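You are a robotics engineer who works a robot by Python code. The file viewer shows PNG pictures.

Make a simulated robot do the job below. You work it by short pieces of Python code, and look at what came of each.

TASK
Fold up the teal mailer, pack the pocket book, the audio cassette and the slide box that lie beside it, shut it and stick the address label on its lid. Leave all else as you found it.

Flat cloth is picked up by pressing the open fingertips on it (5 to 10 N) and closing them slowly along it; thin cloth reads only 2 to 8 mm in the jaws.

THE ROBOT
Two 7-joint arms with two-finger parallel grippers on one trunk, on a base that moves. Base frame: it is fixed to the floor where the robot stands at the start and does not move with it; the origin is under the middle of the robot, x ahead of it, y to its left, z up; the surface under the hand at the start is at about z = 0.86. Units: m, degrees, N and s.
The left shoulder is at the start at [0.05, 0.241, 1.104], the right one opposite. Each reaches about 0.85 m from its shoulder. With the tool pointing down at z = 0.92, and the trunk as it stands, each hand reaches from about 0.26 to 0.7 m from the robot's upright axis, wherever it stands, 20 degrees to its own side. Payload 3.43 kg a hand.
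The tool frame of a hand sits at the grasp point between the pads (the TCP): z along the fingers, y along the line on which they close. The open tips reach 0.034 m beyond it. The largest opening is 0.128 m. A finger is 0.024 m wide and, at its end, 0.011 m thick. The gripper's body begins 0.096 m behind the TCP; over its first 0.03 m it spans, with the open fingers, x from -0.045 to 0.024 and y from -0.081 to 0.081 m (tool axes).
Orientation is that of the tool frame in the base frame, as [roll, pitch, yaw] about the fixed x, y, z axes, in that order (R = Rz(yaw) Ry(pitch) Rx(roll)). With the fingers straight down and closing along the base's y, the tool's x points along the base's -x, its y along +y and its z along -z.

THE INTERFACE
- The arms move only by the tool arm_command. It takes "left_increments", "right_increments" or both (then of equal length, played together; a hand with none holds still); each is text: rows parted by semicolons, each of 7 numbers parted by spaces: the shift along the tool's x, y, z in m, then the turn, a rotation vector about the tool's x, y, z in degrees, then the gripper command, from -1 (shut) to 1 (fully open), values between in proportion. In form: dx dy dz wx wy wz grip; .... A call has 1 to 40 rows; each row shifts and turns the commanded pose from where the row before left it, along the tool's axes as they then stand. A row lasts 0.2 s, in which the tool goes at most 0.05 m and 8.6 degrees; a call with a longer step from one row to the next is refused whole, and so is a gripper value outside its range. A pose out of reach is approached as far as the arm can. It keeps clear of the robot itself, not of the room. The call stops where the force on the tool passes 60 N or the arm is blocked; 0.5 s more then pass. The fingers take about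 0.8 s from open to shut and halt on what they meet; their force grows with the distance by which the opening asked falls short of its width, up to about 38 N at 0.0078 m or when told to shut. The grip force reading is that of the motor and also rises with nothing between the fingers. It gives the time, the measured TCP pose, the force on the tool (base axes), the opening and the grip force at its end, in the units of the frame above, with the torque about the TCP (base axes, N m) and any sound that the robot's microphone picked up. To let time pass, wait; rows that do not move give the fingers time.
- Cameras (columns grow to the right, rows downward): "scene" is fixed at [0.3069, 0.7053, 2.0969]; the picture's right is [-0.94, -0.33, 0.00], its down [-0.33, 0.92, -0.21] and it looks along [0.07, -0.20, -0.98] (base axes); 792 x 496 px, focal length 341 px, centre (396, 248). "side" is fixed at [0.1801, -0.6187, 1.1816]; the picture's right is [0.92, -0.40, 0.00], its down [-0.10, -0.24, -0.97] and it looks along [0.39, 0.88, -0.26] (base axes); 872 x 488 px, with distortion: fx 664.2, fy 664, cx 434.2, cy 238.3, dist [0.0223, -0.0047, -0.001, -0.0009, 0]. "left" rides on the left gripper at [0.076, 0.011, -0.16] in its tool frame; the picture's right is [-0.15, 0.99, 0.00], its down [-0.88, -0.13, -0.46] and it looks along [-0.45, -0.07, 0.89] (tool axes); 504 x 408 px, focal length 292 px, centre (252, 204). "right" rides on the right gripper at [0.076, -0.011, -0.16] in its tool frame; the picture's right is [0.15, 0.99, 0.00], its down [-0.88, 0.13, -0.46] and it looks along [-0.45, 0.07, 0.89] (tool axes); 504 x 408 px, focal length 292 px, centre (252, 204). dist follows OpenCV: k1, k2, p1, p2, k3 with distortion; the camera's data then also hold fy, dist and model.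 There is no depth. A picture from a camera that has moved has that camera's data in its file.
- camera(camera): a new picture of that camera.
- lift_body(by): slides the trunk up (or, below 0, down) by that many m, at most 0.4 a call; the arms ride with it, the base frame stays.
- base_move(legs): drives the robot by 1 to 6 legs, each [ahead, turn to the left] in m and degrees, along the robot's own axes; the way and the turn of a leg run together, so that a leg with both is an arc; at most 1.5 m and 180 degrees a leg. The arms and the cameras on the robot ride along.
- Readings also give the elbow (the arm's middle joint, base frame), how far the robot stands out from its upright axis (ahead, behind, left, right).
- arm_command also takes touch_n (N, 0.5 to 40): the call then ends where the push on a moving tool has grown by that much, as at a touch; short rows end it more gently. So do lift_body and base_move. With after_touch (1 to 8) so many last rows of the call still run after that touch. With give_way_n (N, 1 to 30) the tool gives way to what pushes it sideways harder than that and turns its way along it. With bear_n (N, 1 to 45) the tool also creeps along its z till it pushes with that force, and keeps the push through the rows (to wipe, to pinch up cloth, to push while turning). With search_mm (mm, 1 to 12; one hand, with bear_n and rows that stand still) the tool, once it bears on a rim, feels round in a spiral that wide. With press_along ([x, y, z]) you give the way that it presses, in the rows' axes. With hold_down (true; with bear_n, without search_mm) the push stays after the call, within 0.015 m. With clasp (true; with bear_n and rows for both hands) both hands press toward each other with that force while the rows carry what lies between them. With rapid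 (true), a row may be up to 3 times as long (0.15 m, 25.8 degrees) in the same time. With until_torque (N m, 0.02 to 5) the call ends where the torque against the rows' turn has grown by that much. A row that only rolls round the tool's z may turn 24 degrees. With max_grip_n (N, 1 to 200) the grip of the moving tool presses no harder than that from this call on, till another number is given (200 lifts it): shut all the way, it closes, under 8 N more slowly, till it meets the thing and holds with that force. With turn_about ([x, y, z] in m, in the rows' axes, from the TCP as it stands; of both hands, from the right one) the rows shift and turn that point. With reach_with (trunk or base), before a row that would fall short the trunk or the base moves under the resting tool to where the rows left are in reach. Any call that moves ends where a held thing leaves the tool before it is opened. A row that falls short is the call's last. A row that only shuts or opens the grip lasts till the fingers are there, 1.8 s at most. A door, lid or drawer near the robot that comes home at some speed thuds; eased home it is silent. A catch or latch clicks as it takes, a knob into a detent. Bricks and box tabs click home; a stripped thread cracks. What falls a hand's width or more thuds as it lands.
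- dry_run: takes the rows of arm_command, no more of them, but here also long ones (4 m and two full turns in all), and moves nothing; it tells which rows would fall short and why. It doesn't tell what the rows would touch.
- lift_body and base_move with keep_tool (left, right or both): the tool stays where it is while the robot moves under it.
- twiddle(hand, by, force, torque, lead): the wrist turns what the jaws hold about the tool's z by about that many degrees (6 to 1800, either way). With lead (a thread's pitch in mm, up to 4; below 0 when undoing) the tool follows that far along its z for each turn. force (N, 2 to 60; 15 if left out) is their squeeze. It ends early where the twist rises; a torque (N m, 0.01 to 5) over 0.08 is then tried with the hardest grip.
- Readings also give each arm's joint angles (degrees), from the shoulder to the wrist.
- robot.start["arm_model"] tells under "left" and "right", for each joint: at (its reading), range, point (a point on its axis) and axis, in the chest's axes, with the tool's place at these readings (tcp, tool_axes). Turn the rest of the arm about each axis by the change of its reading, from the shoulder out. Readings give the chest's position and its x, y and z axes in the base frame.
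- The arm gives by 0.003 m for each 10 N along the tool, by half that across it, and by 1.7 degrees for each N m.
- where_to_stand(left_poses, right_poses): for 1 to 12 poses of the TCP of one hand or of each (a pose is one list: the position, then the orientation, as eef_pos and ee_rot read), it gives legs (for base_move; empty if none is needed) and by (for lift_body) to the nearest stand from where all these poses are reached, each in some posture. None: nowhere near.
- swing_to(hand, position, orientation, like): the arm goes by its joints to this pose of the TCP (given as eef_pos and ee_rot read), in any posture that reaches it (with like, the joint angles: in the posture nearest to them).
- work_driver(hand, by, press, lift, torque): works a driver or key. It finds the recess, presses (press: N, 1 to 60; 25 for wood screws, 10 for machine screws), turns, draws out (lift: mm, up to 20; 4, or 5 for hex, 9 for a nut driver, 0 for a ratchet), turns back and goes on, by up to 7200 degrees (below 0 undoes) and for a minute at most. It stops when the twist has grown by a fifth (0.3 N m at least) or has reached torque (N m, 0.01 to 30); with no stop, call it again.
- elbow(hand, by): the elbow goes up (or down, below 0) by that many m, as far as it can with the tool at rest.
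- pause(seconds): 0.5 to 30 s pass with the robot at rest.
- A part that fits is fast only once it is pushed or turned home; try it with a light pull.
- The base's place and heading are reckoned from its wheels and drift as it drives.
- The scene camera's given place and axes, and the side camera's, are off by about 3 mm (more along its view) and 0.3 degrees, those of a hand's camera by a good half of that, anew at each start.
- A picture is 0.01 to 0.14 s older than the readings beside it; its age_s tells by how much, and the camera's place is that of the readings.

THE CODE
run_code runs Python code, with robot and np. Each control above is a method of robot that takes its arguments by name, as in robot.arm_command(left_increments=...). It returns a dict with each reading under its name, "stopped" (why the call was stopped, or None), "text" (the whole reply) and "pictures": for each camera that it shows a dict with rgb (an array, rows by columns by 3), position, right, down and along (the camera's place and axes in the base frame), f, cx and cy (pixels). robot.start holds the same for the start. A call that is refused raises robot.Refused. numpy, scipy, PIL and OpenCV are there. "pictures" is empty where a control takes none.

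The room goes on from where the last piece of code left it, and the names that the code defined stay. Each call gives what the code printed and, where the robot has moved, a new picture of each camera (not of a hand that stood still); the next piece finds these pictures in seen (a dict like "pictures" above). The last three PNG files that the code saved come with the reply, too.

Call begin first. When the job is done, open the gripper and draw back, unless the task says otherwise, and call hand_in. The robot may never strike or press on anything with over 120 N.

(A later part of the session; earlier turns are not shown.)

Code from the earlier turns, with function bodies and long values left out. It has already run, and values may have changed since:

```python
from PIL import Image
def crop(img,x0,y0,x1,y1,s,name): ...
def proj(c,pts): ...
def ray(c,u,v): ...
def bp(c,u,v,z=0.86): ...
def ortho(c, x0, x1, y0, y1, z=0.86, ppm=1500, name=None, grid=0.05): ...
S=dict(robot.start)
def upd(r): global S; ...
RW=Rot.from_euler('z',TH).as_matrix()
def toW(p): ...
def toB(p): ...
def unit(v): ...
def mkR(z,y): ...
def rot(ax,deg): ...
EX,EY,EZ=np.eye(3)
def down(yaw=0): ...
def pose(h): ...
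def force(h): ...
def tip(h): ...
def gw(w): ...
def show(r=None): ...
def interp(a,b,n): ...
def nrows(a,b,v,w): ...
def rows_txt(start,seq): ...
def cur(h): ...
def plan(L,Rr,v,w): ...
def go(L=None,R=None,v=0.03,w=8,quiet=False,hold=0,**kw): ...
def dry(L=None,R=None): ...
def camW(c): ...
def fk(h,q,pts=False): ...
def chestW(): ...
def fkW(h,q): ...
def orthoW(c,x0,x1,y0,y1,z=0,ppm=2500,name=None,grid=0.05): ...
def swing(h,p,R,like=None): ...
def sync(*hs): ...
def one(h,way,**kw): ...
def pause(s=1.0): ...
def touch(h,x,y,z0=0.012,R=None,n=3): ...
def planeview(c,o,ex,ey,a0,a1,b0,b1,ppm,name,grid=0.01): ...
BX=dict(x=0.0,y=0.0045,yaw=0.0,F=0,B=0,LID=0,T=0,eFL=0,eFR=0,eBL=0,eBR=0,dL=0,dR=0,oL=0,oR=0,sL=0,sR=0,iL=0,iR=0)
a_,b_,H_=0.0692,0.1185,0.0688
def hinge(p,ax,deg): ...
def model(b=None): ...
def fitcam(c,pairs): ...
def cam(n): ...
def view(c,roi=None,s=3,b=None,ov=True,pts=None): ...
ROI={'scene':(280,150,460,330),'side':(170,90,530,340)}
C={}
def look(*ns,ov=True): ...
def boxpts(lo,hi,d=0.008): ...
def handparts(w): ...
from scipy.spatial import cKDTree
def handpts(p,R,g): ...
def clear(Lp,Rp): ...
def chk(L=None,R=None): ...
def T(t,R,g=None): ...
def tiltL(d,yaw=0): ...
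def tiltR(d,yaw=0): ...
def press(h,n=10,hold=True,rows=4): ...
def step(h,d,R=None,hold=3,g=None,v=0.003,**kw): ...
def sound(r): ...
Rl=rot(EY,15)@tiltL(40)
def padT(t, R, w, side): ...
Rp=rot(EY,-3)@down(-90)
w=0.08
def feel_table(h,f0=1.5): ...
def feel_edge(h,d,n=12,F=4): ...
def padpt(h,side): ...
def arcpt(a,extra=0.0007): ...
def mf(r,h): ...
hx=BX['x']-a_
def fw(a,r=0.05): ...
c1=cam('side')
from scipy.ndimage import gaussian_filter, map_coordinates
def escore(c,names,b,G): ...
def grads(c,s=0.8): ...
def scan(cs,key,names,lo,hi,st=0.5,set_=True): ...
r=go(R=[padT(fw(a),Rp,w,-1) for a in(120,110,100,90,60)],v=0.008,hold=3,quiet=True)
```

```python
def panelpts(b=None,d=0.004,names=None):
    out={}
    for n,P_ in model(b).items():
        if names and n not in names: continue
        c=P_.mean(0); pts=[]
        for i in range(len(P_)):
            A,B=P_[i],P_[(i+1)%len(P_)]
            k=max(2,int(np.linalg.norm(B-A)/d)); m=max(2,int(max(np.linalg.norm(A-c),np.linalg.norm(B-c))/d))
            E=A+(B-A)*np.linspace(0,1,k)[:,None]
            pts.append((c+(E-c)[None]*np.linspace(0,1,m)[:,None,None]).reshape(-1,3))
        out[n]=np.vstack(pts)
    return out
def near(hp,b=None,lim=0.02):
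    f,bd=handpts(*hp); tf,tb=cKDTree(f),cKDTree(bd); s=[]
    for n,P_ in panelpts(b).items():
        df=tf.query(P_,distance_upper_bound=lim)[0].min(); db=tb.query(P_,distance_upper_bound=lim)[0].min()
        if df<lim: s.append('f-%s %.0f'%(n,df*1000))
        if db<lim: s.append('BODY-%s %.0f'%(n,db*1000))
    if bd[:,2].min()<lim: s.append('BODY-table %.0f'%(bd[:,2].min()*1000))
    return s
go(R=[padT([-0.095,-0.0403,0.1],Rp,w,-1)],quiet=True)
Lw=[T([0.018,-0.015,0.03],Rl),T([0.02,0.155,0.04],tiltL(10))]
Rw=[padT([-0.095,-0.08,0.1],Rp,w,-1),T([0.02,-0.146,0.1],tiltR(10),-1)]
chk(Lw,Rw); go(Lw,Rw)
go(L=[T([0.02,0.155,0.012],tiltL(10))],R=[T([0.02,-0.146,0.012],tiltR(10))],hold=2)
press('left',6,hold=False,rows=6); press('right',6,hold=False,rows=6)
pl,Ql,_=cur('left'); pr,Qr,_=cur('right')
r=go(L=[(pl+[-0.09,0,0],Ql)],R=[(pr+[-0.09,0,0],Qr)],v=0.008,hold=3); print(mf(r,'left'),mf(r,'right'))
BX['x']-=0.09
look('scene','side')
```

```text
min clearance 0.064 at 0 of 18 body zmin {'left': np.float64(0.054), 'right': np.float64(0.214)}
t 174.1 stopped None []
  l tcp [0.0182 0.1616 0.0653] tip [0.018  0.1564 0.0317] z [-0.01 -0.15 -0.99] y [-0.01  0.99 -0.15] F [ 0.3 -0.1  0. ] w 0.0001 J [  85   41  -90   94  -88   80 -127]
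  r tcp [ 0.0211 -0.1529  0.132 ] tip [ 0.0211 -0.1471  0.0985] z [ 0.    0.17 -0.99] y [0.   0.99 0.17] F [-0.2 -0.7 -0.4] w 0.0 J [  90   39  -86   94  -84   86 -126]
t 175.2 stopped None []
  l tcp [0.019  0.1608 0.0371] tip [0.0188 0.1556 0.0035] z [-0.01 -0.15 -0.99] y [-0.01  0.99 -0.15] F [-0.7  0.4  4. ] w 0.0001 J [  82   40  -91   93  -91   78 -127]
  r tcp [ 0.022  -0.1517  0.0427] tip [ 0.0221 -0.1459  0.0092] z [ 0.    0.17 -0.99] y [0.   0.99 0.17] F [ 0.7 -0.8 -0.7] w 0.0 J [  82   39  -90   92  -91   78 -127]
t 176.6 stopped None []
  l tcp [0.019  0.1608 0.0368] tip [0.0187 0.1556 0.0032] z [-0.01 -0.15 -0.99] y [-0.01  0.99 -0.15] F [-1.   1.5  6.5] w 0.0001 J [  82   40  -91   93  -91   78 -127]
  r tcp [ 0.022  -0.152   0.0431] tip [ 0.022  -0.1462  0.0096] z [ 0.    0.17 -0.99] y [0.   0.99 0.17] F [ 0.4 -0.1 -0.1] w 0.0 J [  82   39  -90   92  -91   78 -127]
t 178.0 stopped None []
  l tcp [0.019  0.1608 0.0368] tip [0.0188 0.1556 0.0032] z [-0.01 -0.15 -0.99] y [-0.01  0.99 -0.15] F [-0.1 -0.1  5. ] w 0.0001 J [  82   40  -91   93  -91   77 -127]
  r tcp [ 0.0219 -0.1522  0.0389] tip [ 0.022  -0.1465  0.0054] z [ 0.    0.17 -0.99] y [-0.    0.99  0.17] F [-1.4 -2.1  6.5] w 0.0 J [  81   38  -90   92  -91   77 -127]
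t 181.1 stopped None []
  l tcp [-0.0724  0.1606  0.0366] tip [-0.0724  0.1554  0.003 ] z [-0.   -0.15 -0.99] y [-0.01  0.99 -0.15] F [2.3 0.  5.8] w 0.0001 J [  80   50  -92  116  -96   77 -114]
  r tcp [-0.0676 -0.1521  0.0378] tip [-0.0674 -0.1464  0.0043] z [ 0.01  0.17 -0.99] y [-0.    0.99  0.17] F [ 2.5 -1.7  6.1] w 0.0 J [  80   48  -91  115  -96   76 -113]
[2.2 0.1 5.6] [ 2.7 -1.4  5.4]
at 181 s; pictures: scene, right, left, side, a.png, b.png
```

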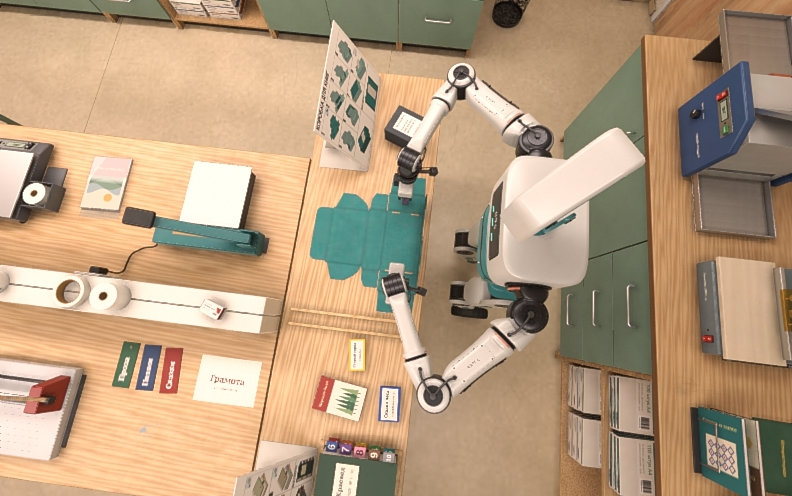

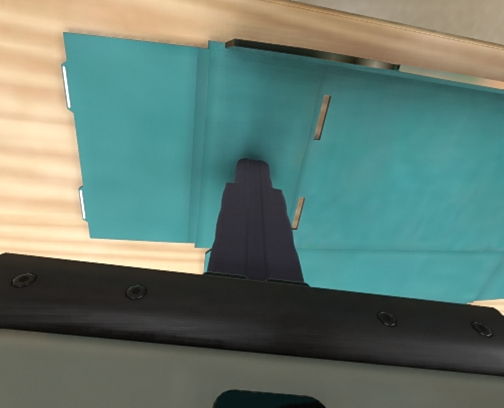

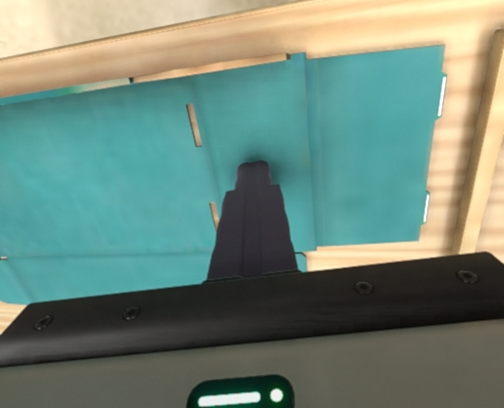

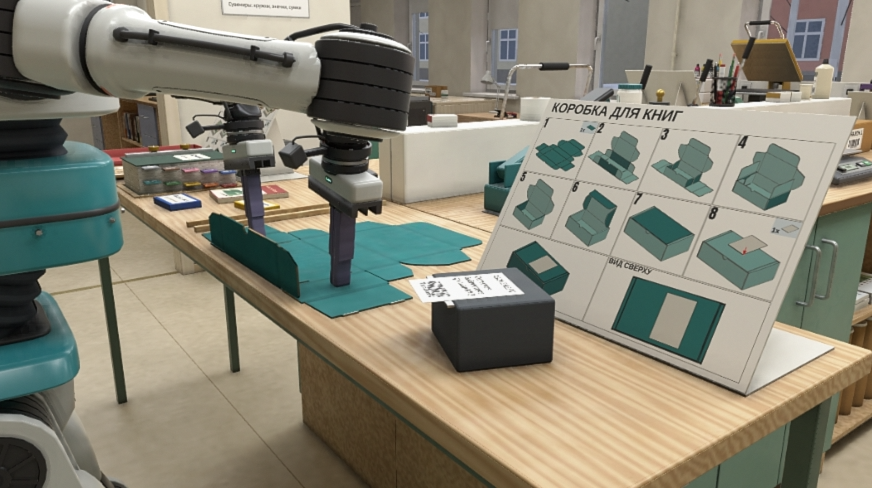

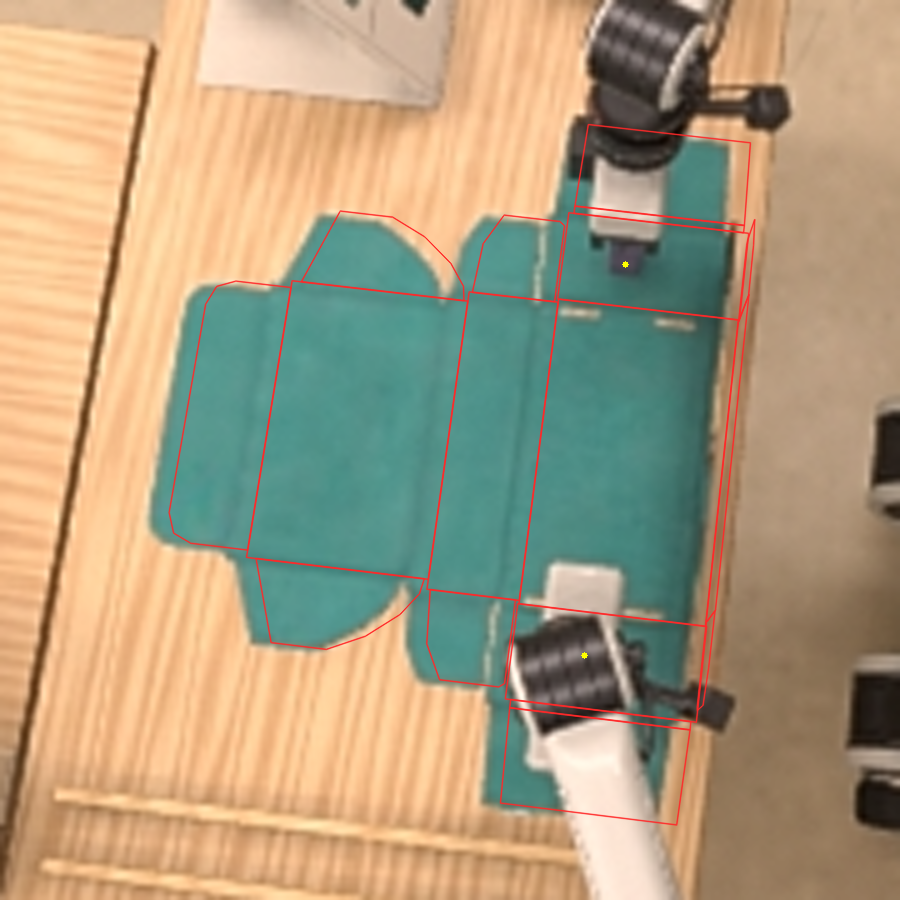

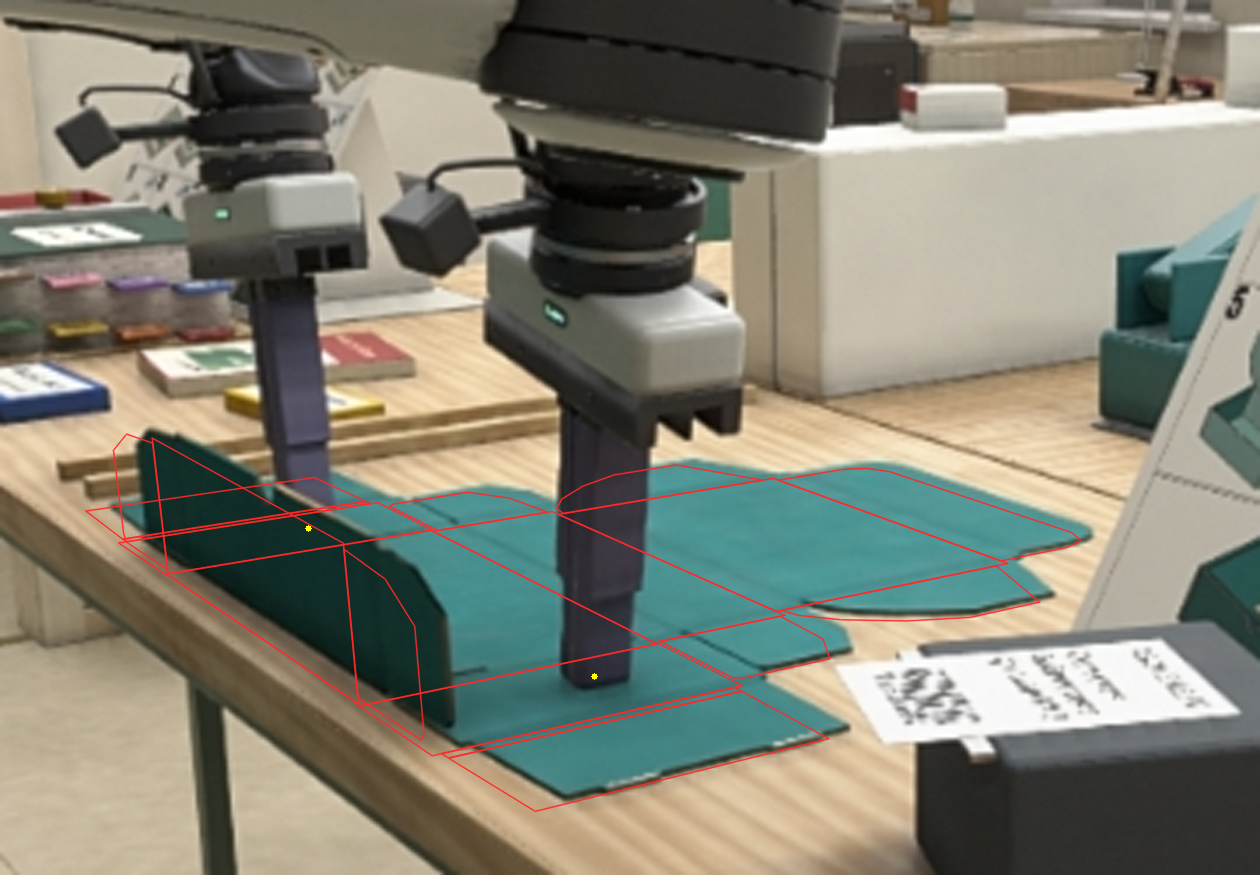

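```python
from scipy.optimize import minimize
def fitbox(cs,keys=('x','y','yaw'),names=None,sig=(2.0,0.8)):
    names=names or [n for n in model() if n[0]!='s']
    sc=np.array([0.002 if k in('x','y') else (1.0 if k=='yaw' else 3.0) for k in keys])
    for s_ in sig:
        Gs=[grads(c,s_) for c in cs]; v0=np.array([BX[k] for k in keys],float)
        f=lambda v:-sum(escore(c,names,{**BX,**dict(zip(keys,v0+v*sc))},G) for c,G in zip(cs,Gs))
        n=len(keys); o=minimize(f,np.zeros(n),method='Nelder-Mead',options=dict(initial_simplex=np.vstack([np.zeros(n),np.eye(n)*s_/1.5]),xatol=0.05,fatol=1e-3,maxfev=40*n))
        BX.update({k:round(float(x),4) for k,x in zip(keys,v0+o.x*sc)})
    print({k:BX[k] for k in keys})
pl,Ql,_=cur('left'); pr,Qr,_=cur('right')
go(L=[(pl+[-0.02,0,0],Ql)],R=[(pr+[-0.02,0,0],Qr)],v=0.008,hold=2,quiet=True)
go(L=[(pl+[-0.02,0,0.04],Ql),T([0.0,0.2,0.14],down())],R=[(pr+[-0.02,0,0.04],Qr),T([0.0,-0.2,0.14],down())]); sync()
BX['x']=-0.091;BX['y']=0.006
C['scene']=cam('scene');C['side']=cam('side'); fitbox([C['scene'],C['side']]); BXfixed=dict(BX)
r=upd(robot.base_move(legs=[[0.07,0]])); print(r['stopped'],S['robot x, y, heading']); sync(); show()
look('scene','left','right')
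```

```text
t 184.1 stopped None []
  l tcp [-0.0012  0.2026  0.1725] tip [-0.0012  0.2024  0.1385] z [-0.   -0.01 -1.  ] y [ 0.    1.   -0.01] F [-0.8 -1.  -0.2] w 0.0001 J [  96   44  -86   99  -84   97 -124]
  r tcp [ 0.0012 -0.1989  0.1664] tip [ 0.0009 -0.1988  0.1324] z [-0.01  0.   -1.  ] y [0. 1. 0.] F [-0.1  0.3  0.4] w 0.0 J [  95   42  -86   98  -84   97 -124]
{'x': -0.0922, 'y': 0.0063, 'yaw': 0.0692}
None [0.0472, 0.3391, 11.6]
t 185.4 stopped None []
  l tcp [0.068  0.2027 0.171 ] tip [0.0681 0.2025 0.137 ] z [ 0.   -0.01 -1.  ] y [ 0.    1.   -0.01] F [ 0.6 -0.2 -0.4] w 0.0001 J [  96   44  -86   99  -84   97 -124]
  r tcp [ 0.0716 -0.2006  0.1652] tip [ 0.0714 -0.2004  0.1312] z [-0.01  0.01 -1.  ] y [0.   1.   0.01] F [ 0.7 -0.6 -0.3] w 0.0 J [  95   42  -86   98  -85   97 -124]
at 185 s; pictures: scene, right, left, side, a.png, b.png, c.png
```

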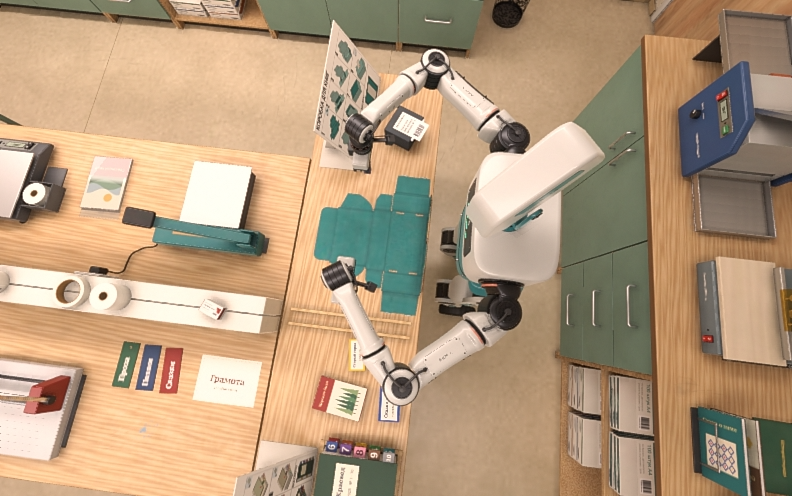

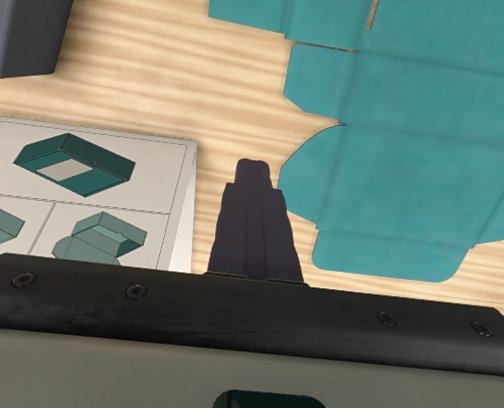

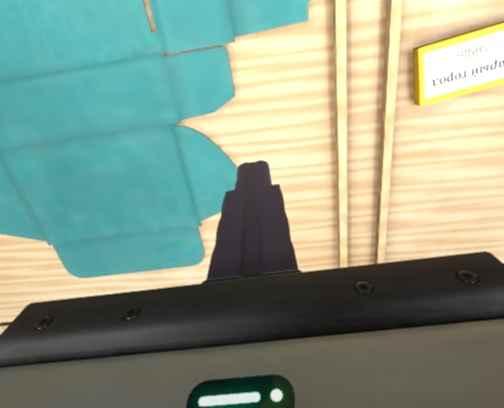

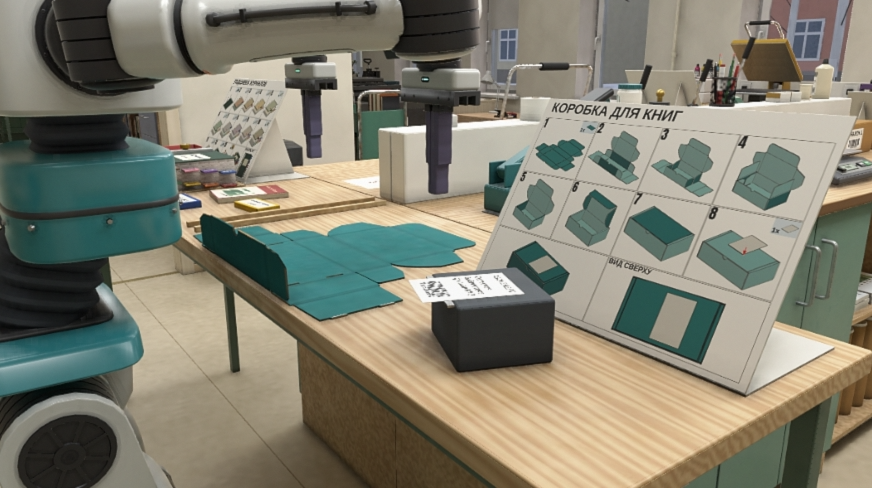

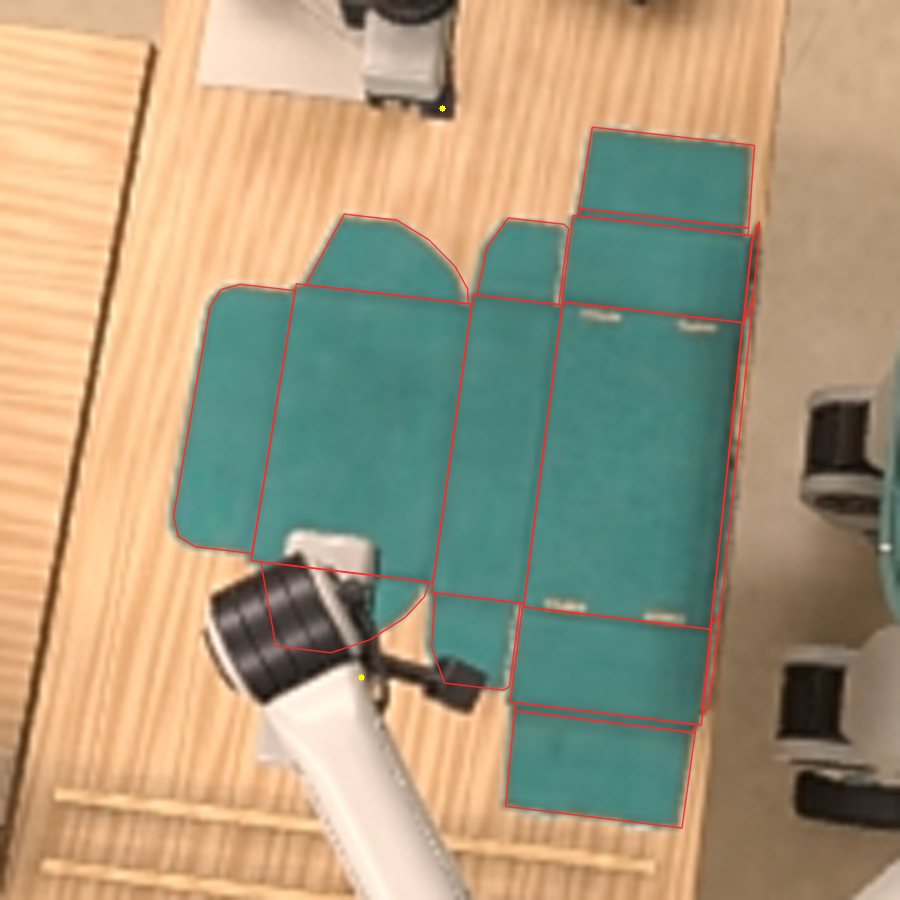

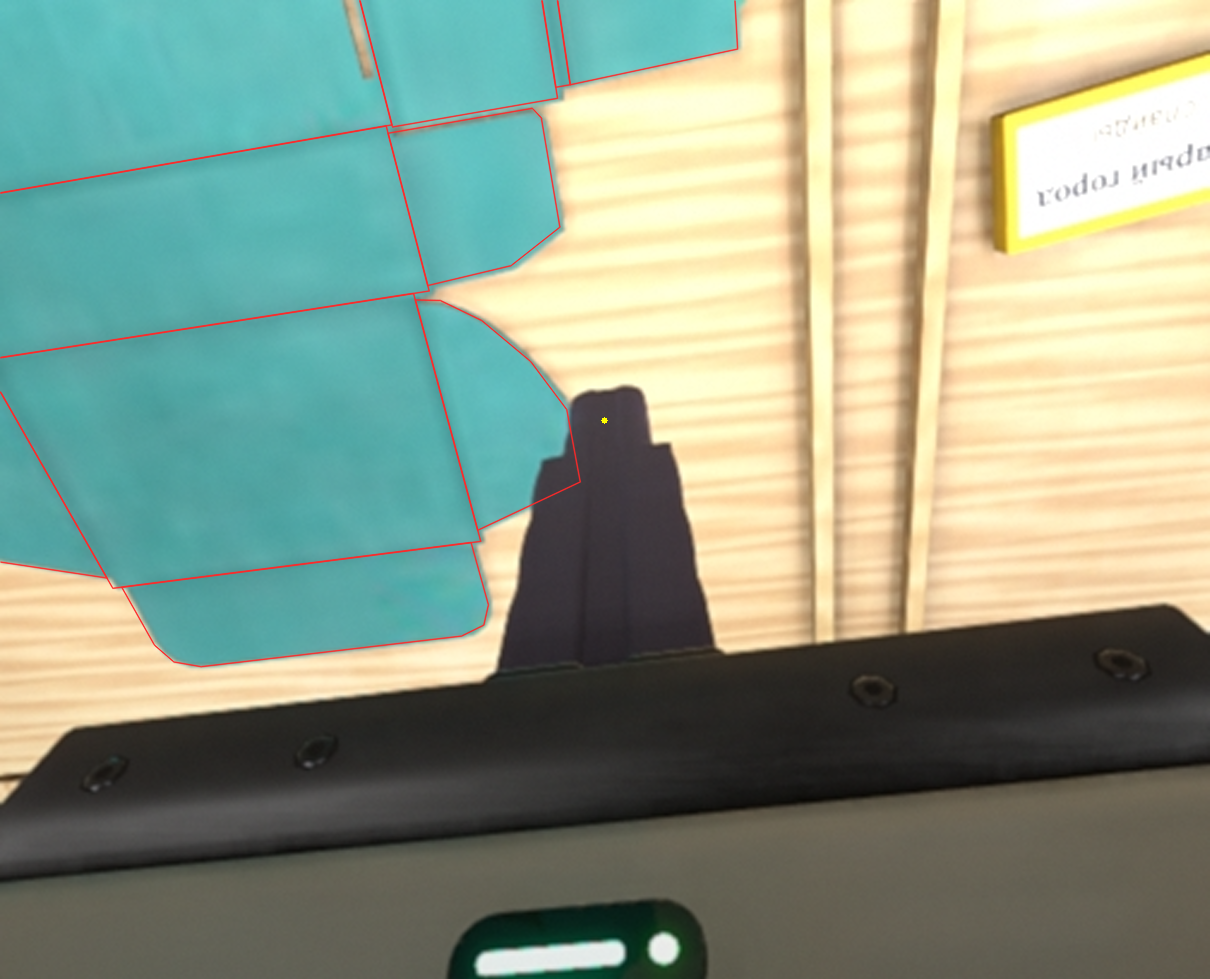

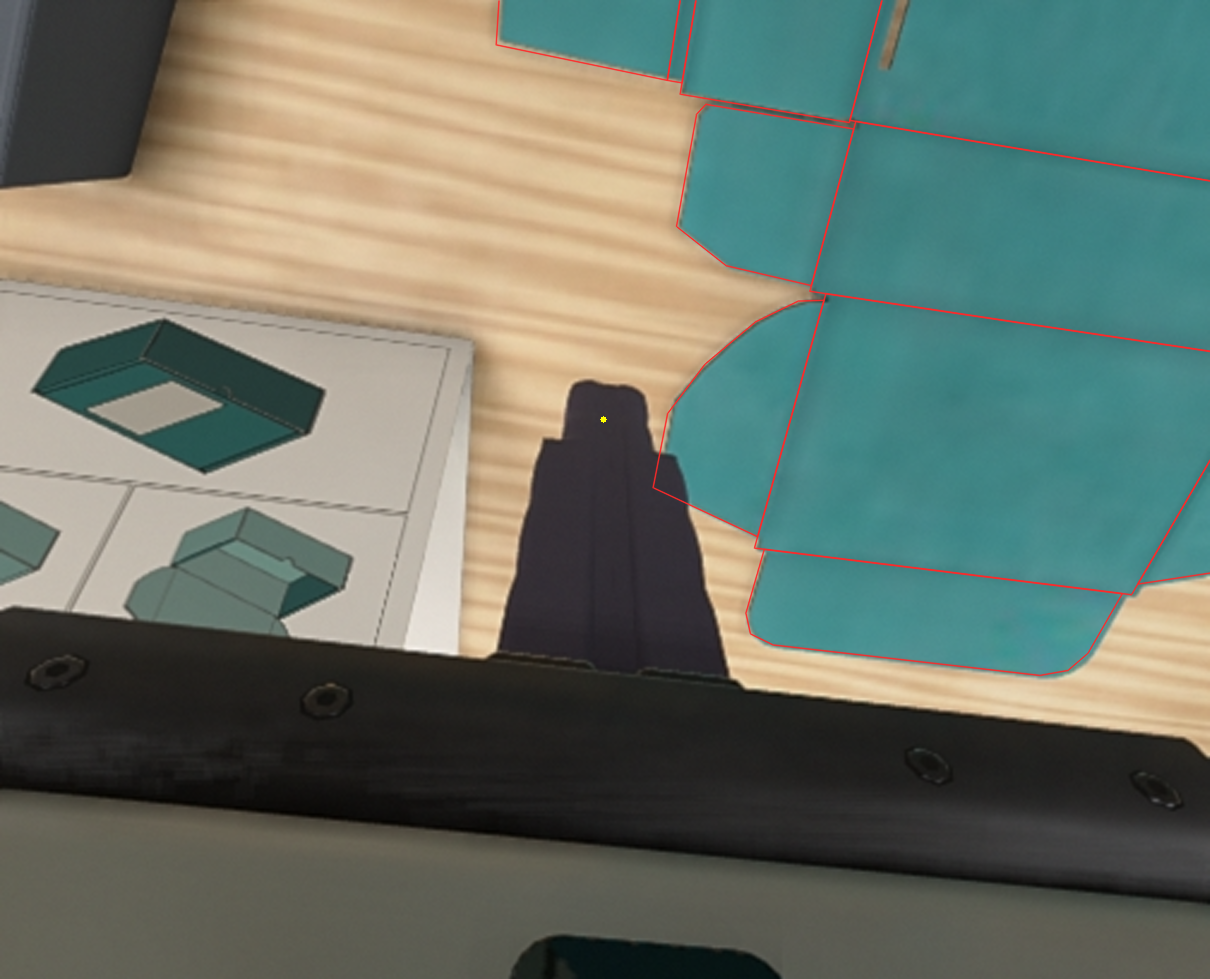

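```python
def tri(*obs):
    A=np.zeros((3,3)); b=np.zeros(3)
    for c,u,v in obs:
        d=ray(c,u,v); M=np.eye(3)-np.outer(d,d); A+=M; b+=M@c['position']
    p=np.linalg.solve(A,b); return p.round(4),[np.round(proj(c,p)-[u,v],1).tolist() for c,u,v in obs]
sc_,sd_=C['scene'],C['side']
print('board TL',tri((sc_,314,131),(sd_,551,98))); print('board TR',tri((sc_,333,21),(sd_,857,117)))
print('board BL',bp(sc_,367,171,0).round(3),'BR',bp(sd_,746,395,0).round(3))
print('disp',bp(sd_,458,372,0).round(3),bp(sd_,553,362,0).round(3),bp(sd_,432,333,0).round(3), tri((sc_,425,125),(sd_,421,303)),tri((sc_,417,141),(sd_,409,280)))
Rl=rot(EY,-6)@tiltL(35)
Rq=rot(EY,3)@down(-90); w=0.12
xe=BX['x']+0.337
Lw=[T([-0.05,0.12,0.13],tiltL(15)),T([-0.092,-0.03,0.03],Rl)]
Rw=[T([0.07,-0.12,0.14],down(-45),gw(w)),padT([xe+0.008,-0.04,0.06],Rq,w,1),padT([xe+0.008,-0.04,0.0],Rq,w,1)]
chk(Lw,Rw); dry(Lw,Rw)
Lh=T([-0.092,-0.03,0.008],Rl,-1)
for a in(0,30,60,75,90,100):
    A=np.radians(a); e_=np.array([BX['x']+a_+0.268*np.cos(A),-0.04,0.268*np.sin(A)]); b={**BX,'B':a}
    hp=padT(e_,Rq,w,1); print(a,near(Lh,b),near(hp,b),clear(Lh,hp))
```

```text
board TL (array([ 0.2426, -0.2562,  0.2664]), [[0.2, 0.2], [0.5, -0.3]])
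board TR (array([ 0.2496, -0.6757,  0.2647]), [[0.1, 0.4], [1.0, -0.7]])
board BL [ 0.097 -0.261  0.   ] BR [ 0.101 -0.676  0.   ]
disp [-0.099 -0.469  0.   ] [ 0.    -0.512  0.   ] [-0.06  -0.368  0.   ] (array([-0.1144, -0.436 ,  0.0739]), [[1.6, 1.4], [7.2, -2.2]]) (array([-0.0883, -0.3679,  0.0748]), [[0.9, 0.7], [3.5, -1.0]])
min clearance 0.092 at 10 of 21 body zmin {'left': np.float64(0.087), 'right': np.float64(0.129)}
every row is in reach
0 ['f-base 2'] ['f-LID 5', 'f-T 1'] 0.174
30 ['f-base 2'] ['f-T 1'] 0.141
60 ['f-base 2'] ['f-T 1'] 0.07
75 ['f-base 2'] ['f-T 1'] 0.077
90 ['f-base 2'] ['f-T 0'] 0.091
100 ['f-base 2', 'BODY-B 19', 'BODY-LID 2', 'BODY-T 0', 'BODY-dL 3'] ['f-T 1'] 0.076
at 185 s; pictures: scene, side
```

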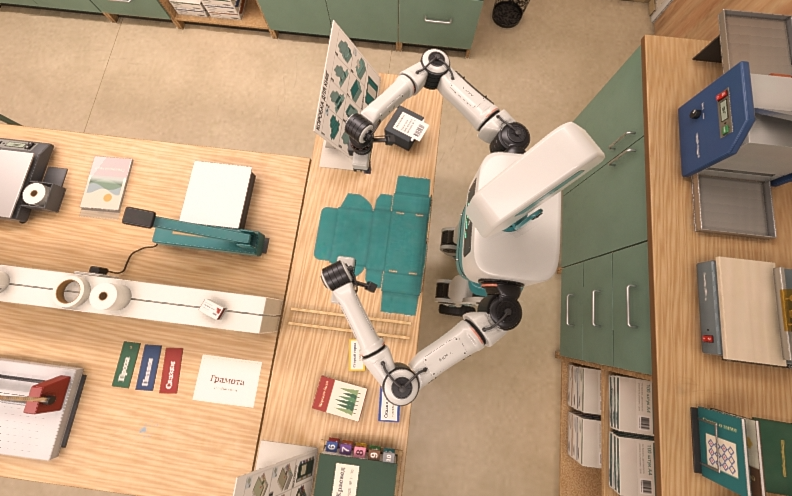

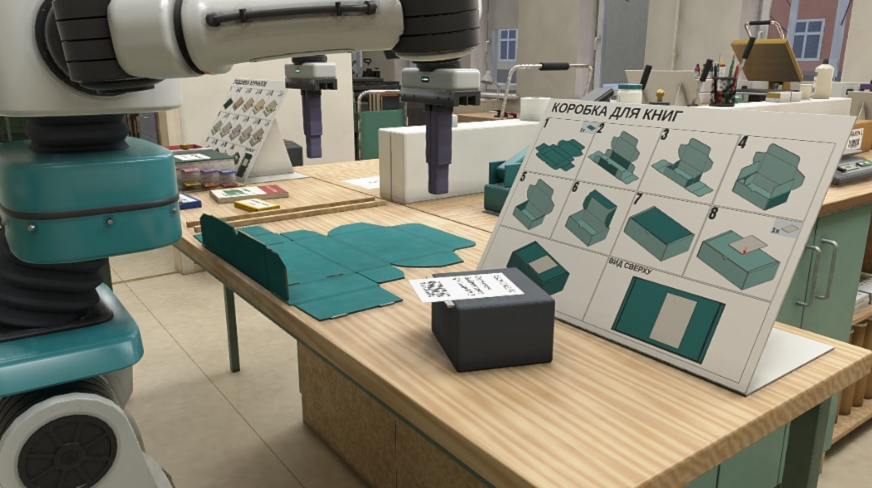

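```python
go(Lw,[Rw[0],Rw[1]],quiet=True)
go(R=[padT([xe+0.007,-0.04,0.012],Rq,w,1)],hold=2)
go(L=[T([-0.092,-0.03,-0.005],Rl)],v=0.003,touch_n=3)
press('left',20)
feel_table('right',1.2); step('right',[0,0,0.0003])
ok=feel_edge('right',-EX,14,F=3.5); print(ok)
look('side','right')
```

```text
t 189.6 stopped None []
  l tcp [-0.0946 -0.0107  0.0602] tip [-0.0916 -0.0301  0.0324] z [ 0.09 -0.57 -0.82] y [ 0.06  0.82 -0.57] F [-0.2  0.4 -1.5] w 0.0001 J [  71   40  -90  134 -118   57  -86]
  r tcp [ 0.1943 -0.0405  0.0516] tip [ 0.1925 -0.0406  0.0176] z [-0.05 -0.   -1.  ] y [ 1.    0.   -0.05] F [-0.7  0.5 -0.3] w 0.1201 J [ 86  -4 -94  33 -88  88 -54]
t 191.9 stopped stopped in row 9 (left hand): the force on the tool changed by as much as was asked; the commanded pose now lies on the row's line, as far along as the tool got []
  l tcp [-0.0952 -0.0111  0.0373] tip [-0.0922 -0.0305  0.0096] z [ 0.09 -0.57 -0.82] y [ 0.06  0.82 -0.57] F [-0.2  0.8  0.9] w 0.0001 J [  68   40  -92  133 -121   55  -87]
  r tcp [ 0.1941 -0.0404  0.0515] tip [ 0.1924 -0.0406  0.0175] z [-0.05 -0.   -1.  ] y [ 1.    0.   -0.05] F [-0.7  0.8  0.6] w 0.1201 J [ 86  -4 -94  33 -88  88 -53]
t 192.9 stopped None []
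  l tcp [-0.0941 -0.0113  0.0341] tip [-0.091  -0.031   0.0066] z [ 0.09 -0.58 -0.81] y [ 0.07  0.82 -0.58] F [-1.9  5.3 19.4] w 0.0001 J [  67   41  -92  132 -122   54  -87]
  r tcp [ 0.1939 -0.0397  0.0508] tip [ 0.1921 -0.0398  0.0168] z [-0.05 -0.   -1.  ] y [ 1.    0.   -0.05] F [-0.6 -0.3 -0.2] w 0.1201 J [ 86  -4 -94  33 -88  88 -54]
r [ 0.193  -0.0399  0.0041] F [ 0.5 -0.5  0.8] | other [-0.091  -0.0311  0.0066] [-1.3  5.5 20.6]  
r [ 0.1932 -0.04    0.004 ] F [-1.9 -0.6  3. ] | other [-0.0911 -0.0311  0.0066] [-0.3  5.6 20. ]  
r [ 0.1929 -0.0401  0.0041] F [0.2 0.4 1.2] | other [-0.0911 -0.0311  0.0066] [-1.  5. 20.]  
r [ 0.1922 -0.0394  0.004 ] F [0.8 0.  0.5] | other [-0.091  -0.0311  0.0066] [-1.1  5.2 20.8]  
r [ 0.1907 -0.0385  0.0033] F [ 0.8 -0.   0.8] | other [-0.091  -0.0311  0.0066] [-1.   5.5 21.2]  
r [ 0.1904 -0.0387  0.003 ] F [1.5 0.8 2.1] | other [-0.091  -0.0311  0.0066] [-1.2  4.9 20.5]  
r [ 0.1894 -0.0403  0.004 ] F [1.9 0.4 1.5] | other [-0.091  -0.0311  0.0066] [-0.9  5.  20.3]  
r [ 0.1868 -0.0405  0.0032] F [1.  0.6 1. ] | other [-0.091  -0.0311  0.0066] [-1.   5.  20.5]  
r [ 0.1867 -0.0404  0.0034] F [ 0.7 -0.   1. ] | other [-0.091  -0.0312  0.0066] [-0.7  5.4 20.4]  
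r [ 0.1865 -0.0384  0.0014] F [ 2.2 -0.1  2.9] | other [-0.091  -0.0312  0.0066] [-1.2  5.4 20.3]  
r [ 0.1864 -0.0384  0.0014] F [ 1.9 -0.6  3.1] | other [-0.091  -0.0312  0.0066] [-1.3  5.3 20.8]  
r [ 0.1831 -0.0399  0.0034] F [ 0.9 -0.2  1.2] | other [-0.091  -0.0312  0.0066] [-0.9  4.9 20.3]  
r [ 0.1831 -0.0399  0.0034] F [1.5 0.4 1.5] | other [-0.091  -0.0312  0.0066] [-1.   5.2 20.4]  
r [ 0.1837 -0.0399  0.0023] F [2.7 0.7 2.2] | other [-0.091  -0.0312  0.0066] [-1.3  4.8 20.1]  
r [ 0.1835 -0.0398  0.0021] F [ 5.1 -0.   2. ] | other [-0.091  -0.0312  0.0066] [-1.5  5.3 20.8]  
r [ 0.1823 -0.0405  0.0023] F [7.2 1.5 0.5] | other [-0.091  -0.0312  0.0065] [-1.7  4.9 20.8]  
True
at 208 s; pictures: scene, right, left, side, a.png, b.png
```

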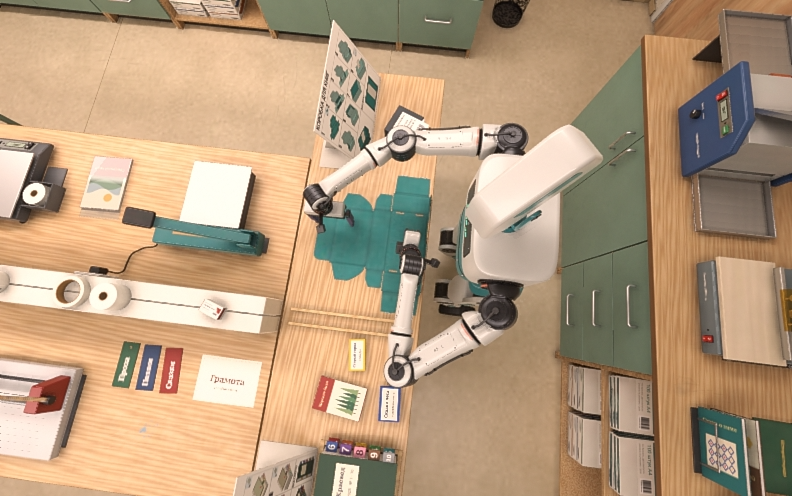

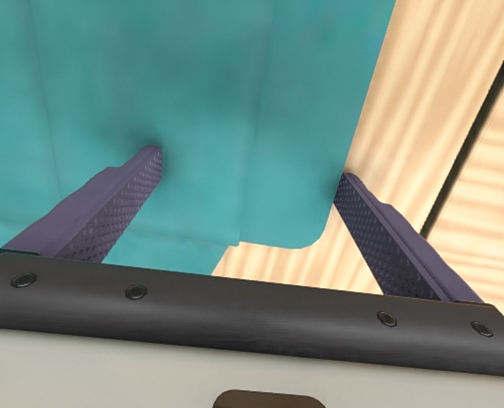

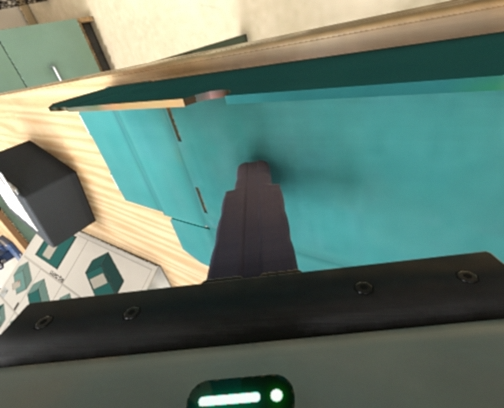

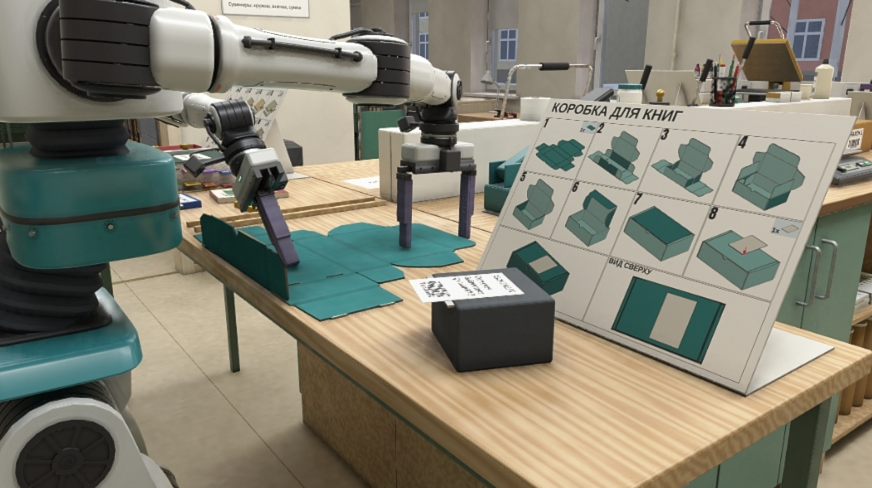

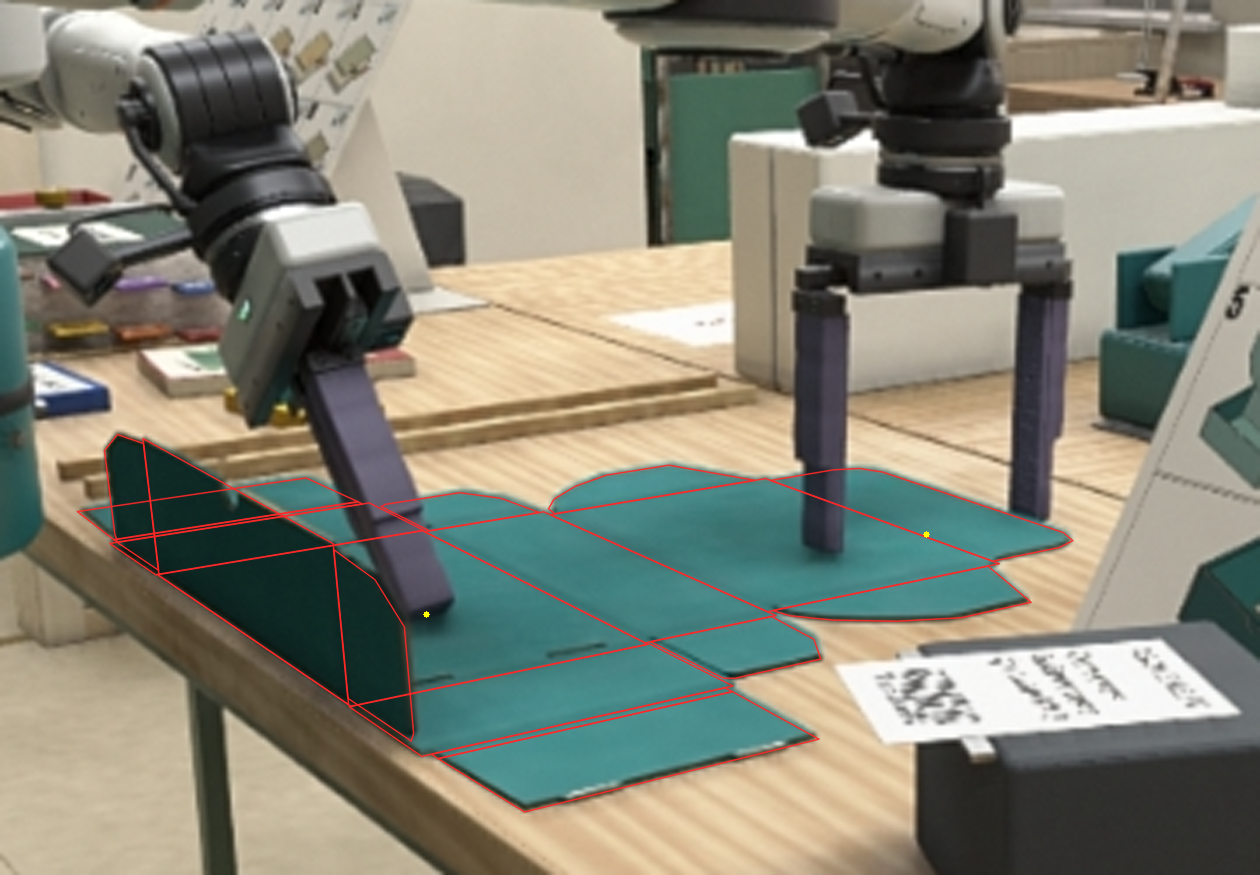

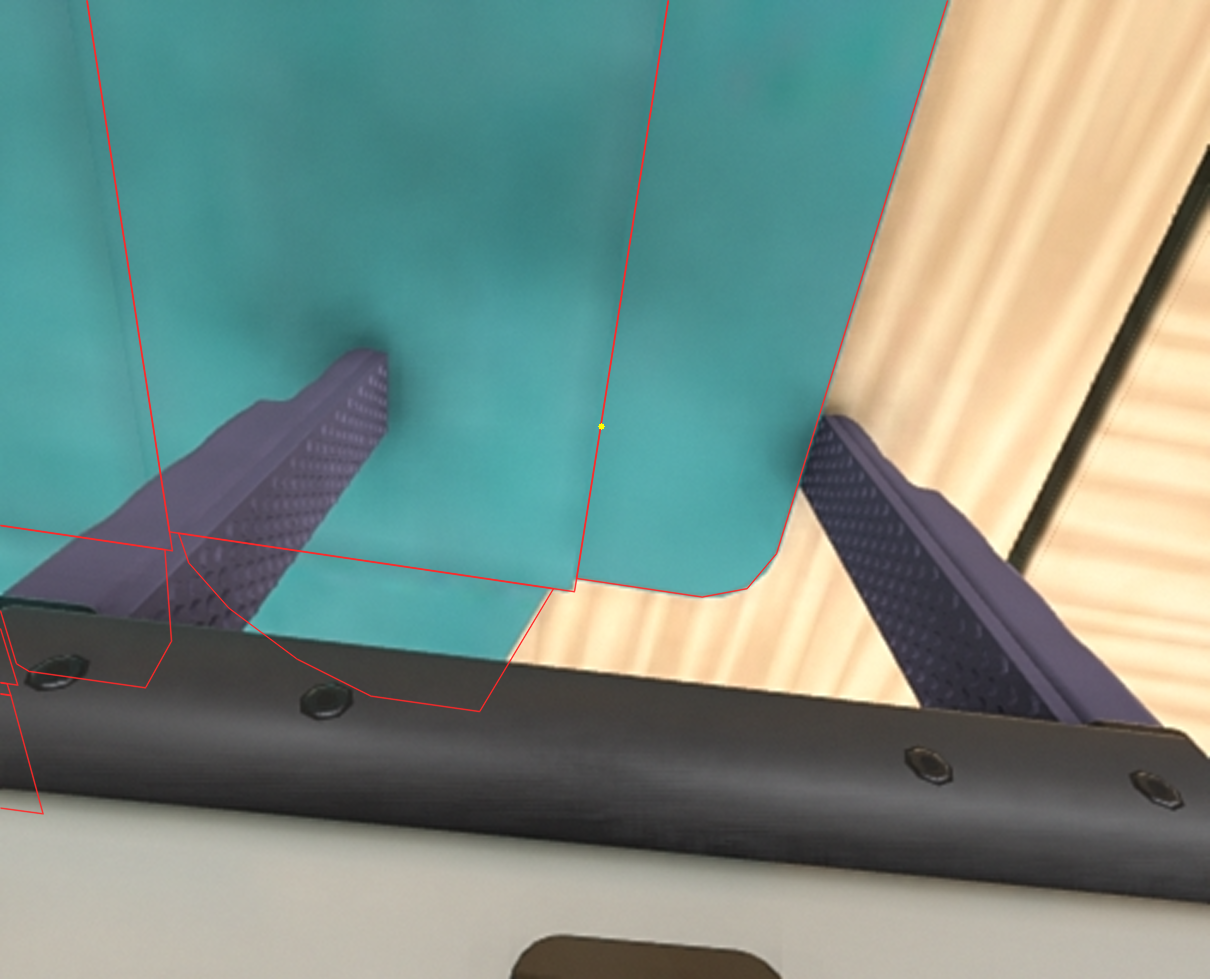

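```python
def swing_edge(h,side,Rt,w,out,L,angs,target=3.5,e0=None,a0=0,dr=0):
    # out: horizontal unit vector from hinge to edge
    e0=padpt(h,side) if e0 is None else e0; hc=e0-L*out; last=a0
    for a in angs:
        sub=np.linspace(last,a,max(2,int(abs(a-last)/4)+1))[1:]
        way=[padT(hc+(L+dr)*(out*np.cos(np.radians(x))+EZ*np.sin(np.radians(x))),Rt,w,side) for x in sub]
        r=one(h,way,v=0.025,hold=2,quiet=True); f=mf(r,h); A=np.radians(a)
        N=f@(out*np.cos(A)+EZ*np.sin(A)); Pp=-f@(-out*np.sin(A)+EZ*np.cos(A))
        print(a,'F',f,'N %.1f P %.1f dr %.4f'%(N,Pp,dr),r['stopped'] or '')
        if np.linalg.norm(f)<0.7 or r['stopped']: return False,e0,dr
        if a<42: dr+=float(np.clip((N-target)/4000,-0.0008,0.0008))
        last=a
    return True,e0,dr
ok,e0,dr=swing_edge('right',1,Rq,w,EX,0.268,[4,10,18,28,38,48])
BX['B']=48
look('side','right')
```

```text
4 F [7.4 1.7 0.1] N 7.4 P 0.4 dr 0.0000 
10 F [7.6 0.  1.1] N 7.7 P 0.2 dr 0.0008 
18 F [ 6.7 -0.6  1.4] N 6.8 P 0.7 dr 0.0016 
28 F [0.2 0.2 0.4] N 0.4 P -0.3 dr 0.0024
at 211 s; pictures: scene, right, side, a.png, b.png
```

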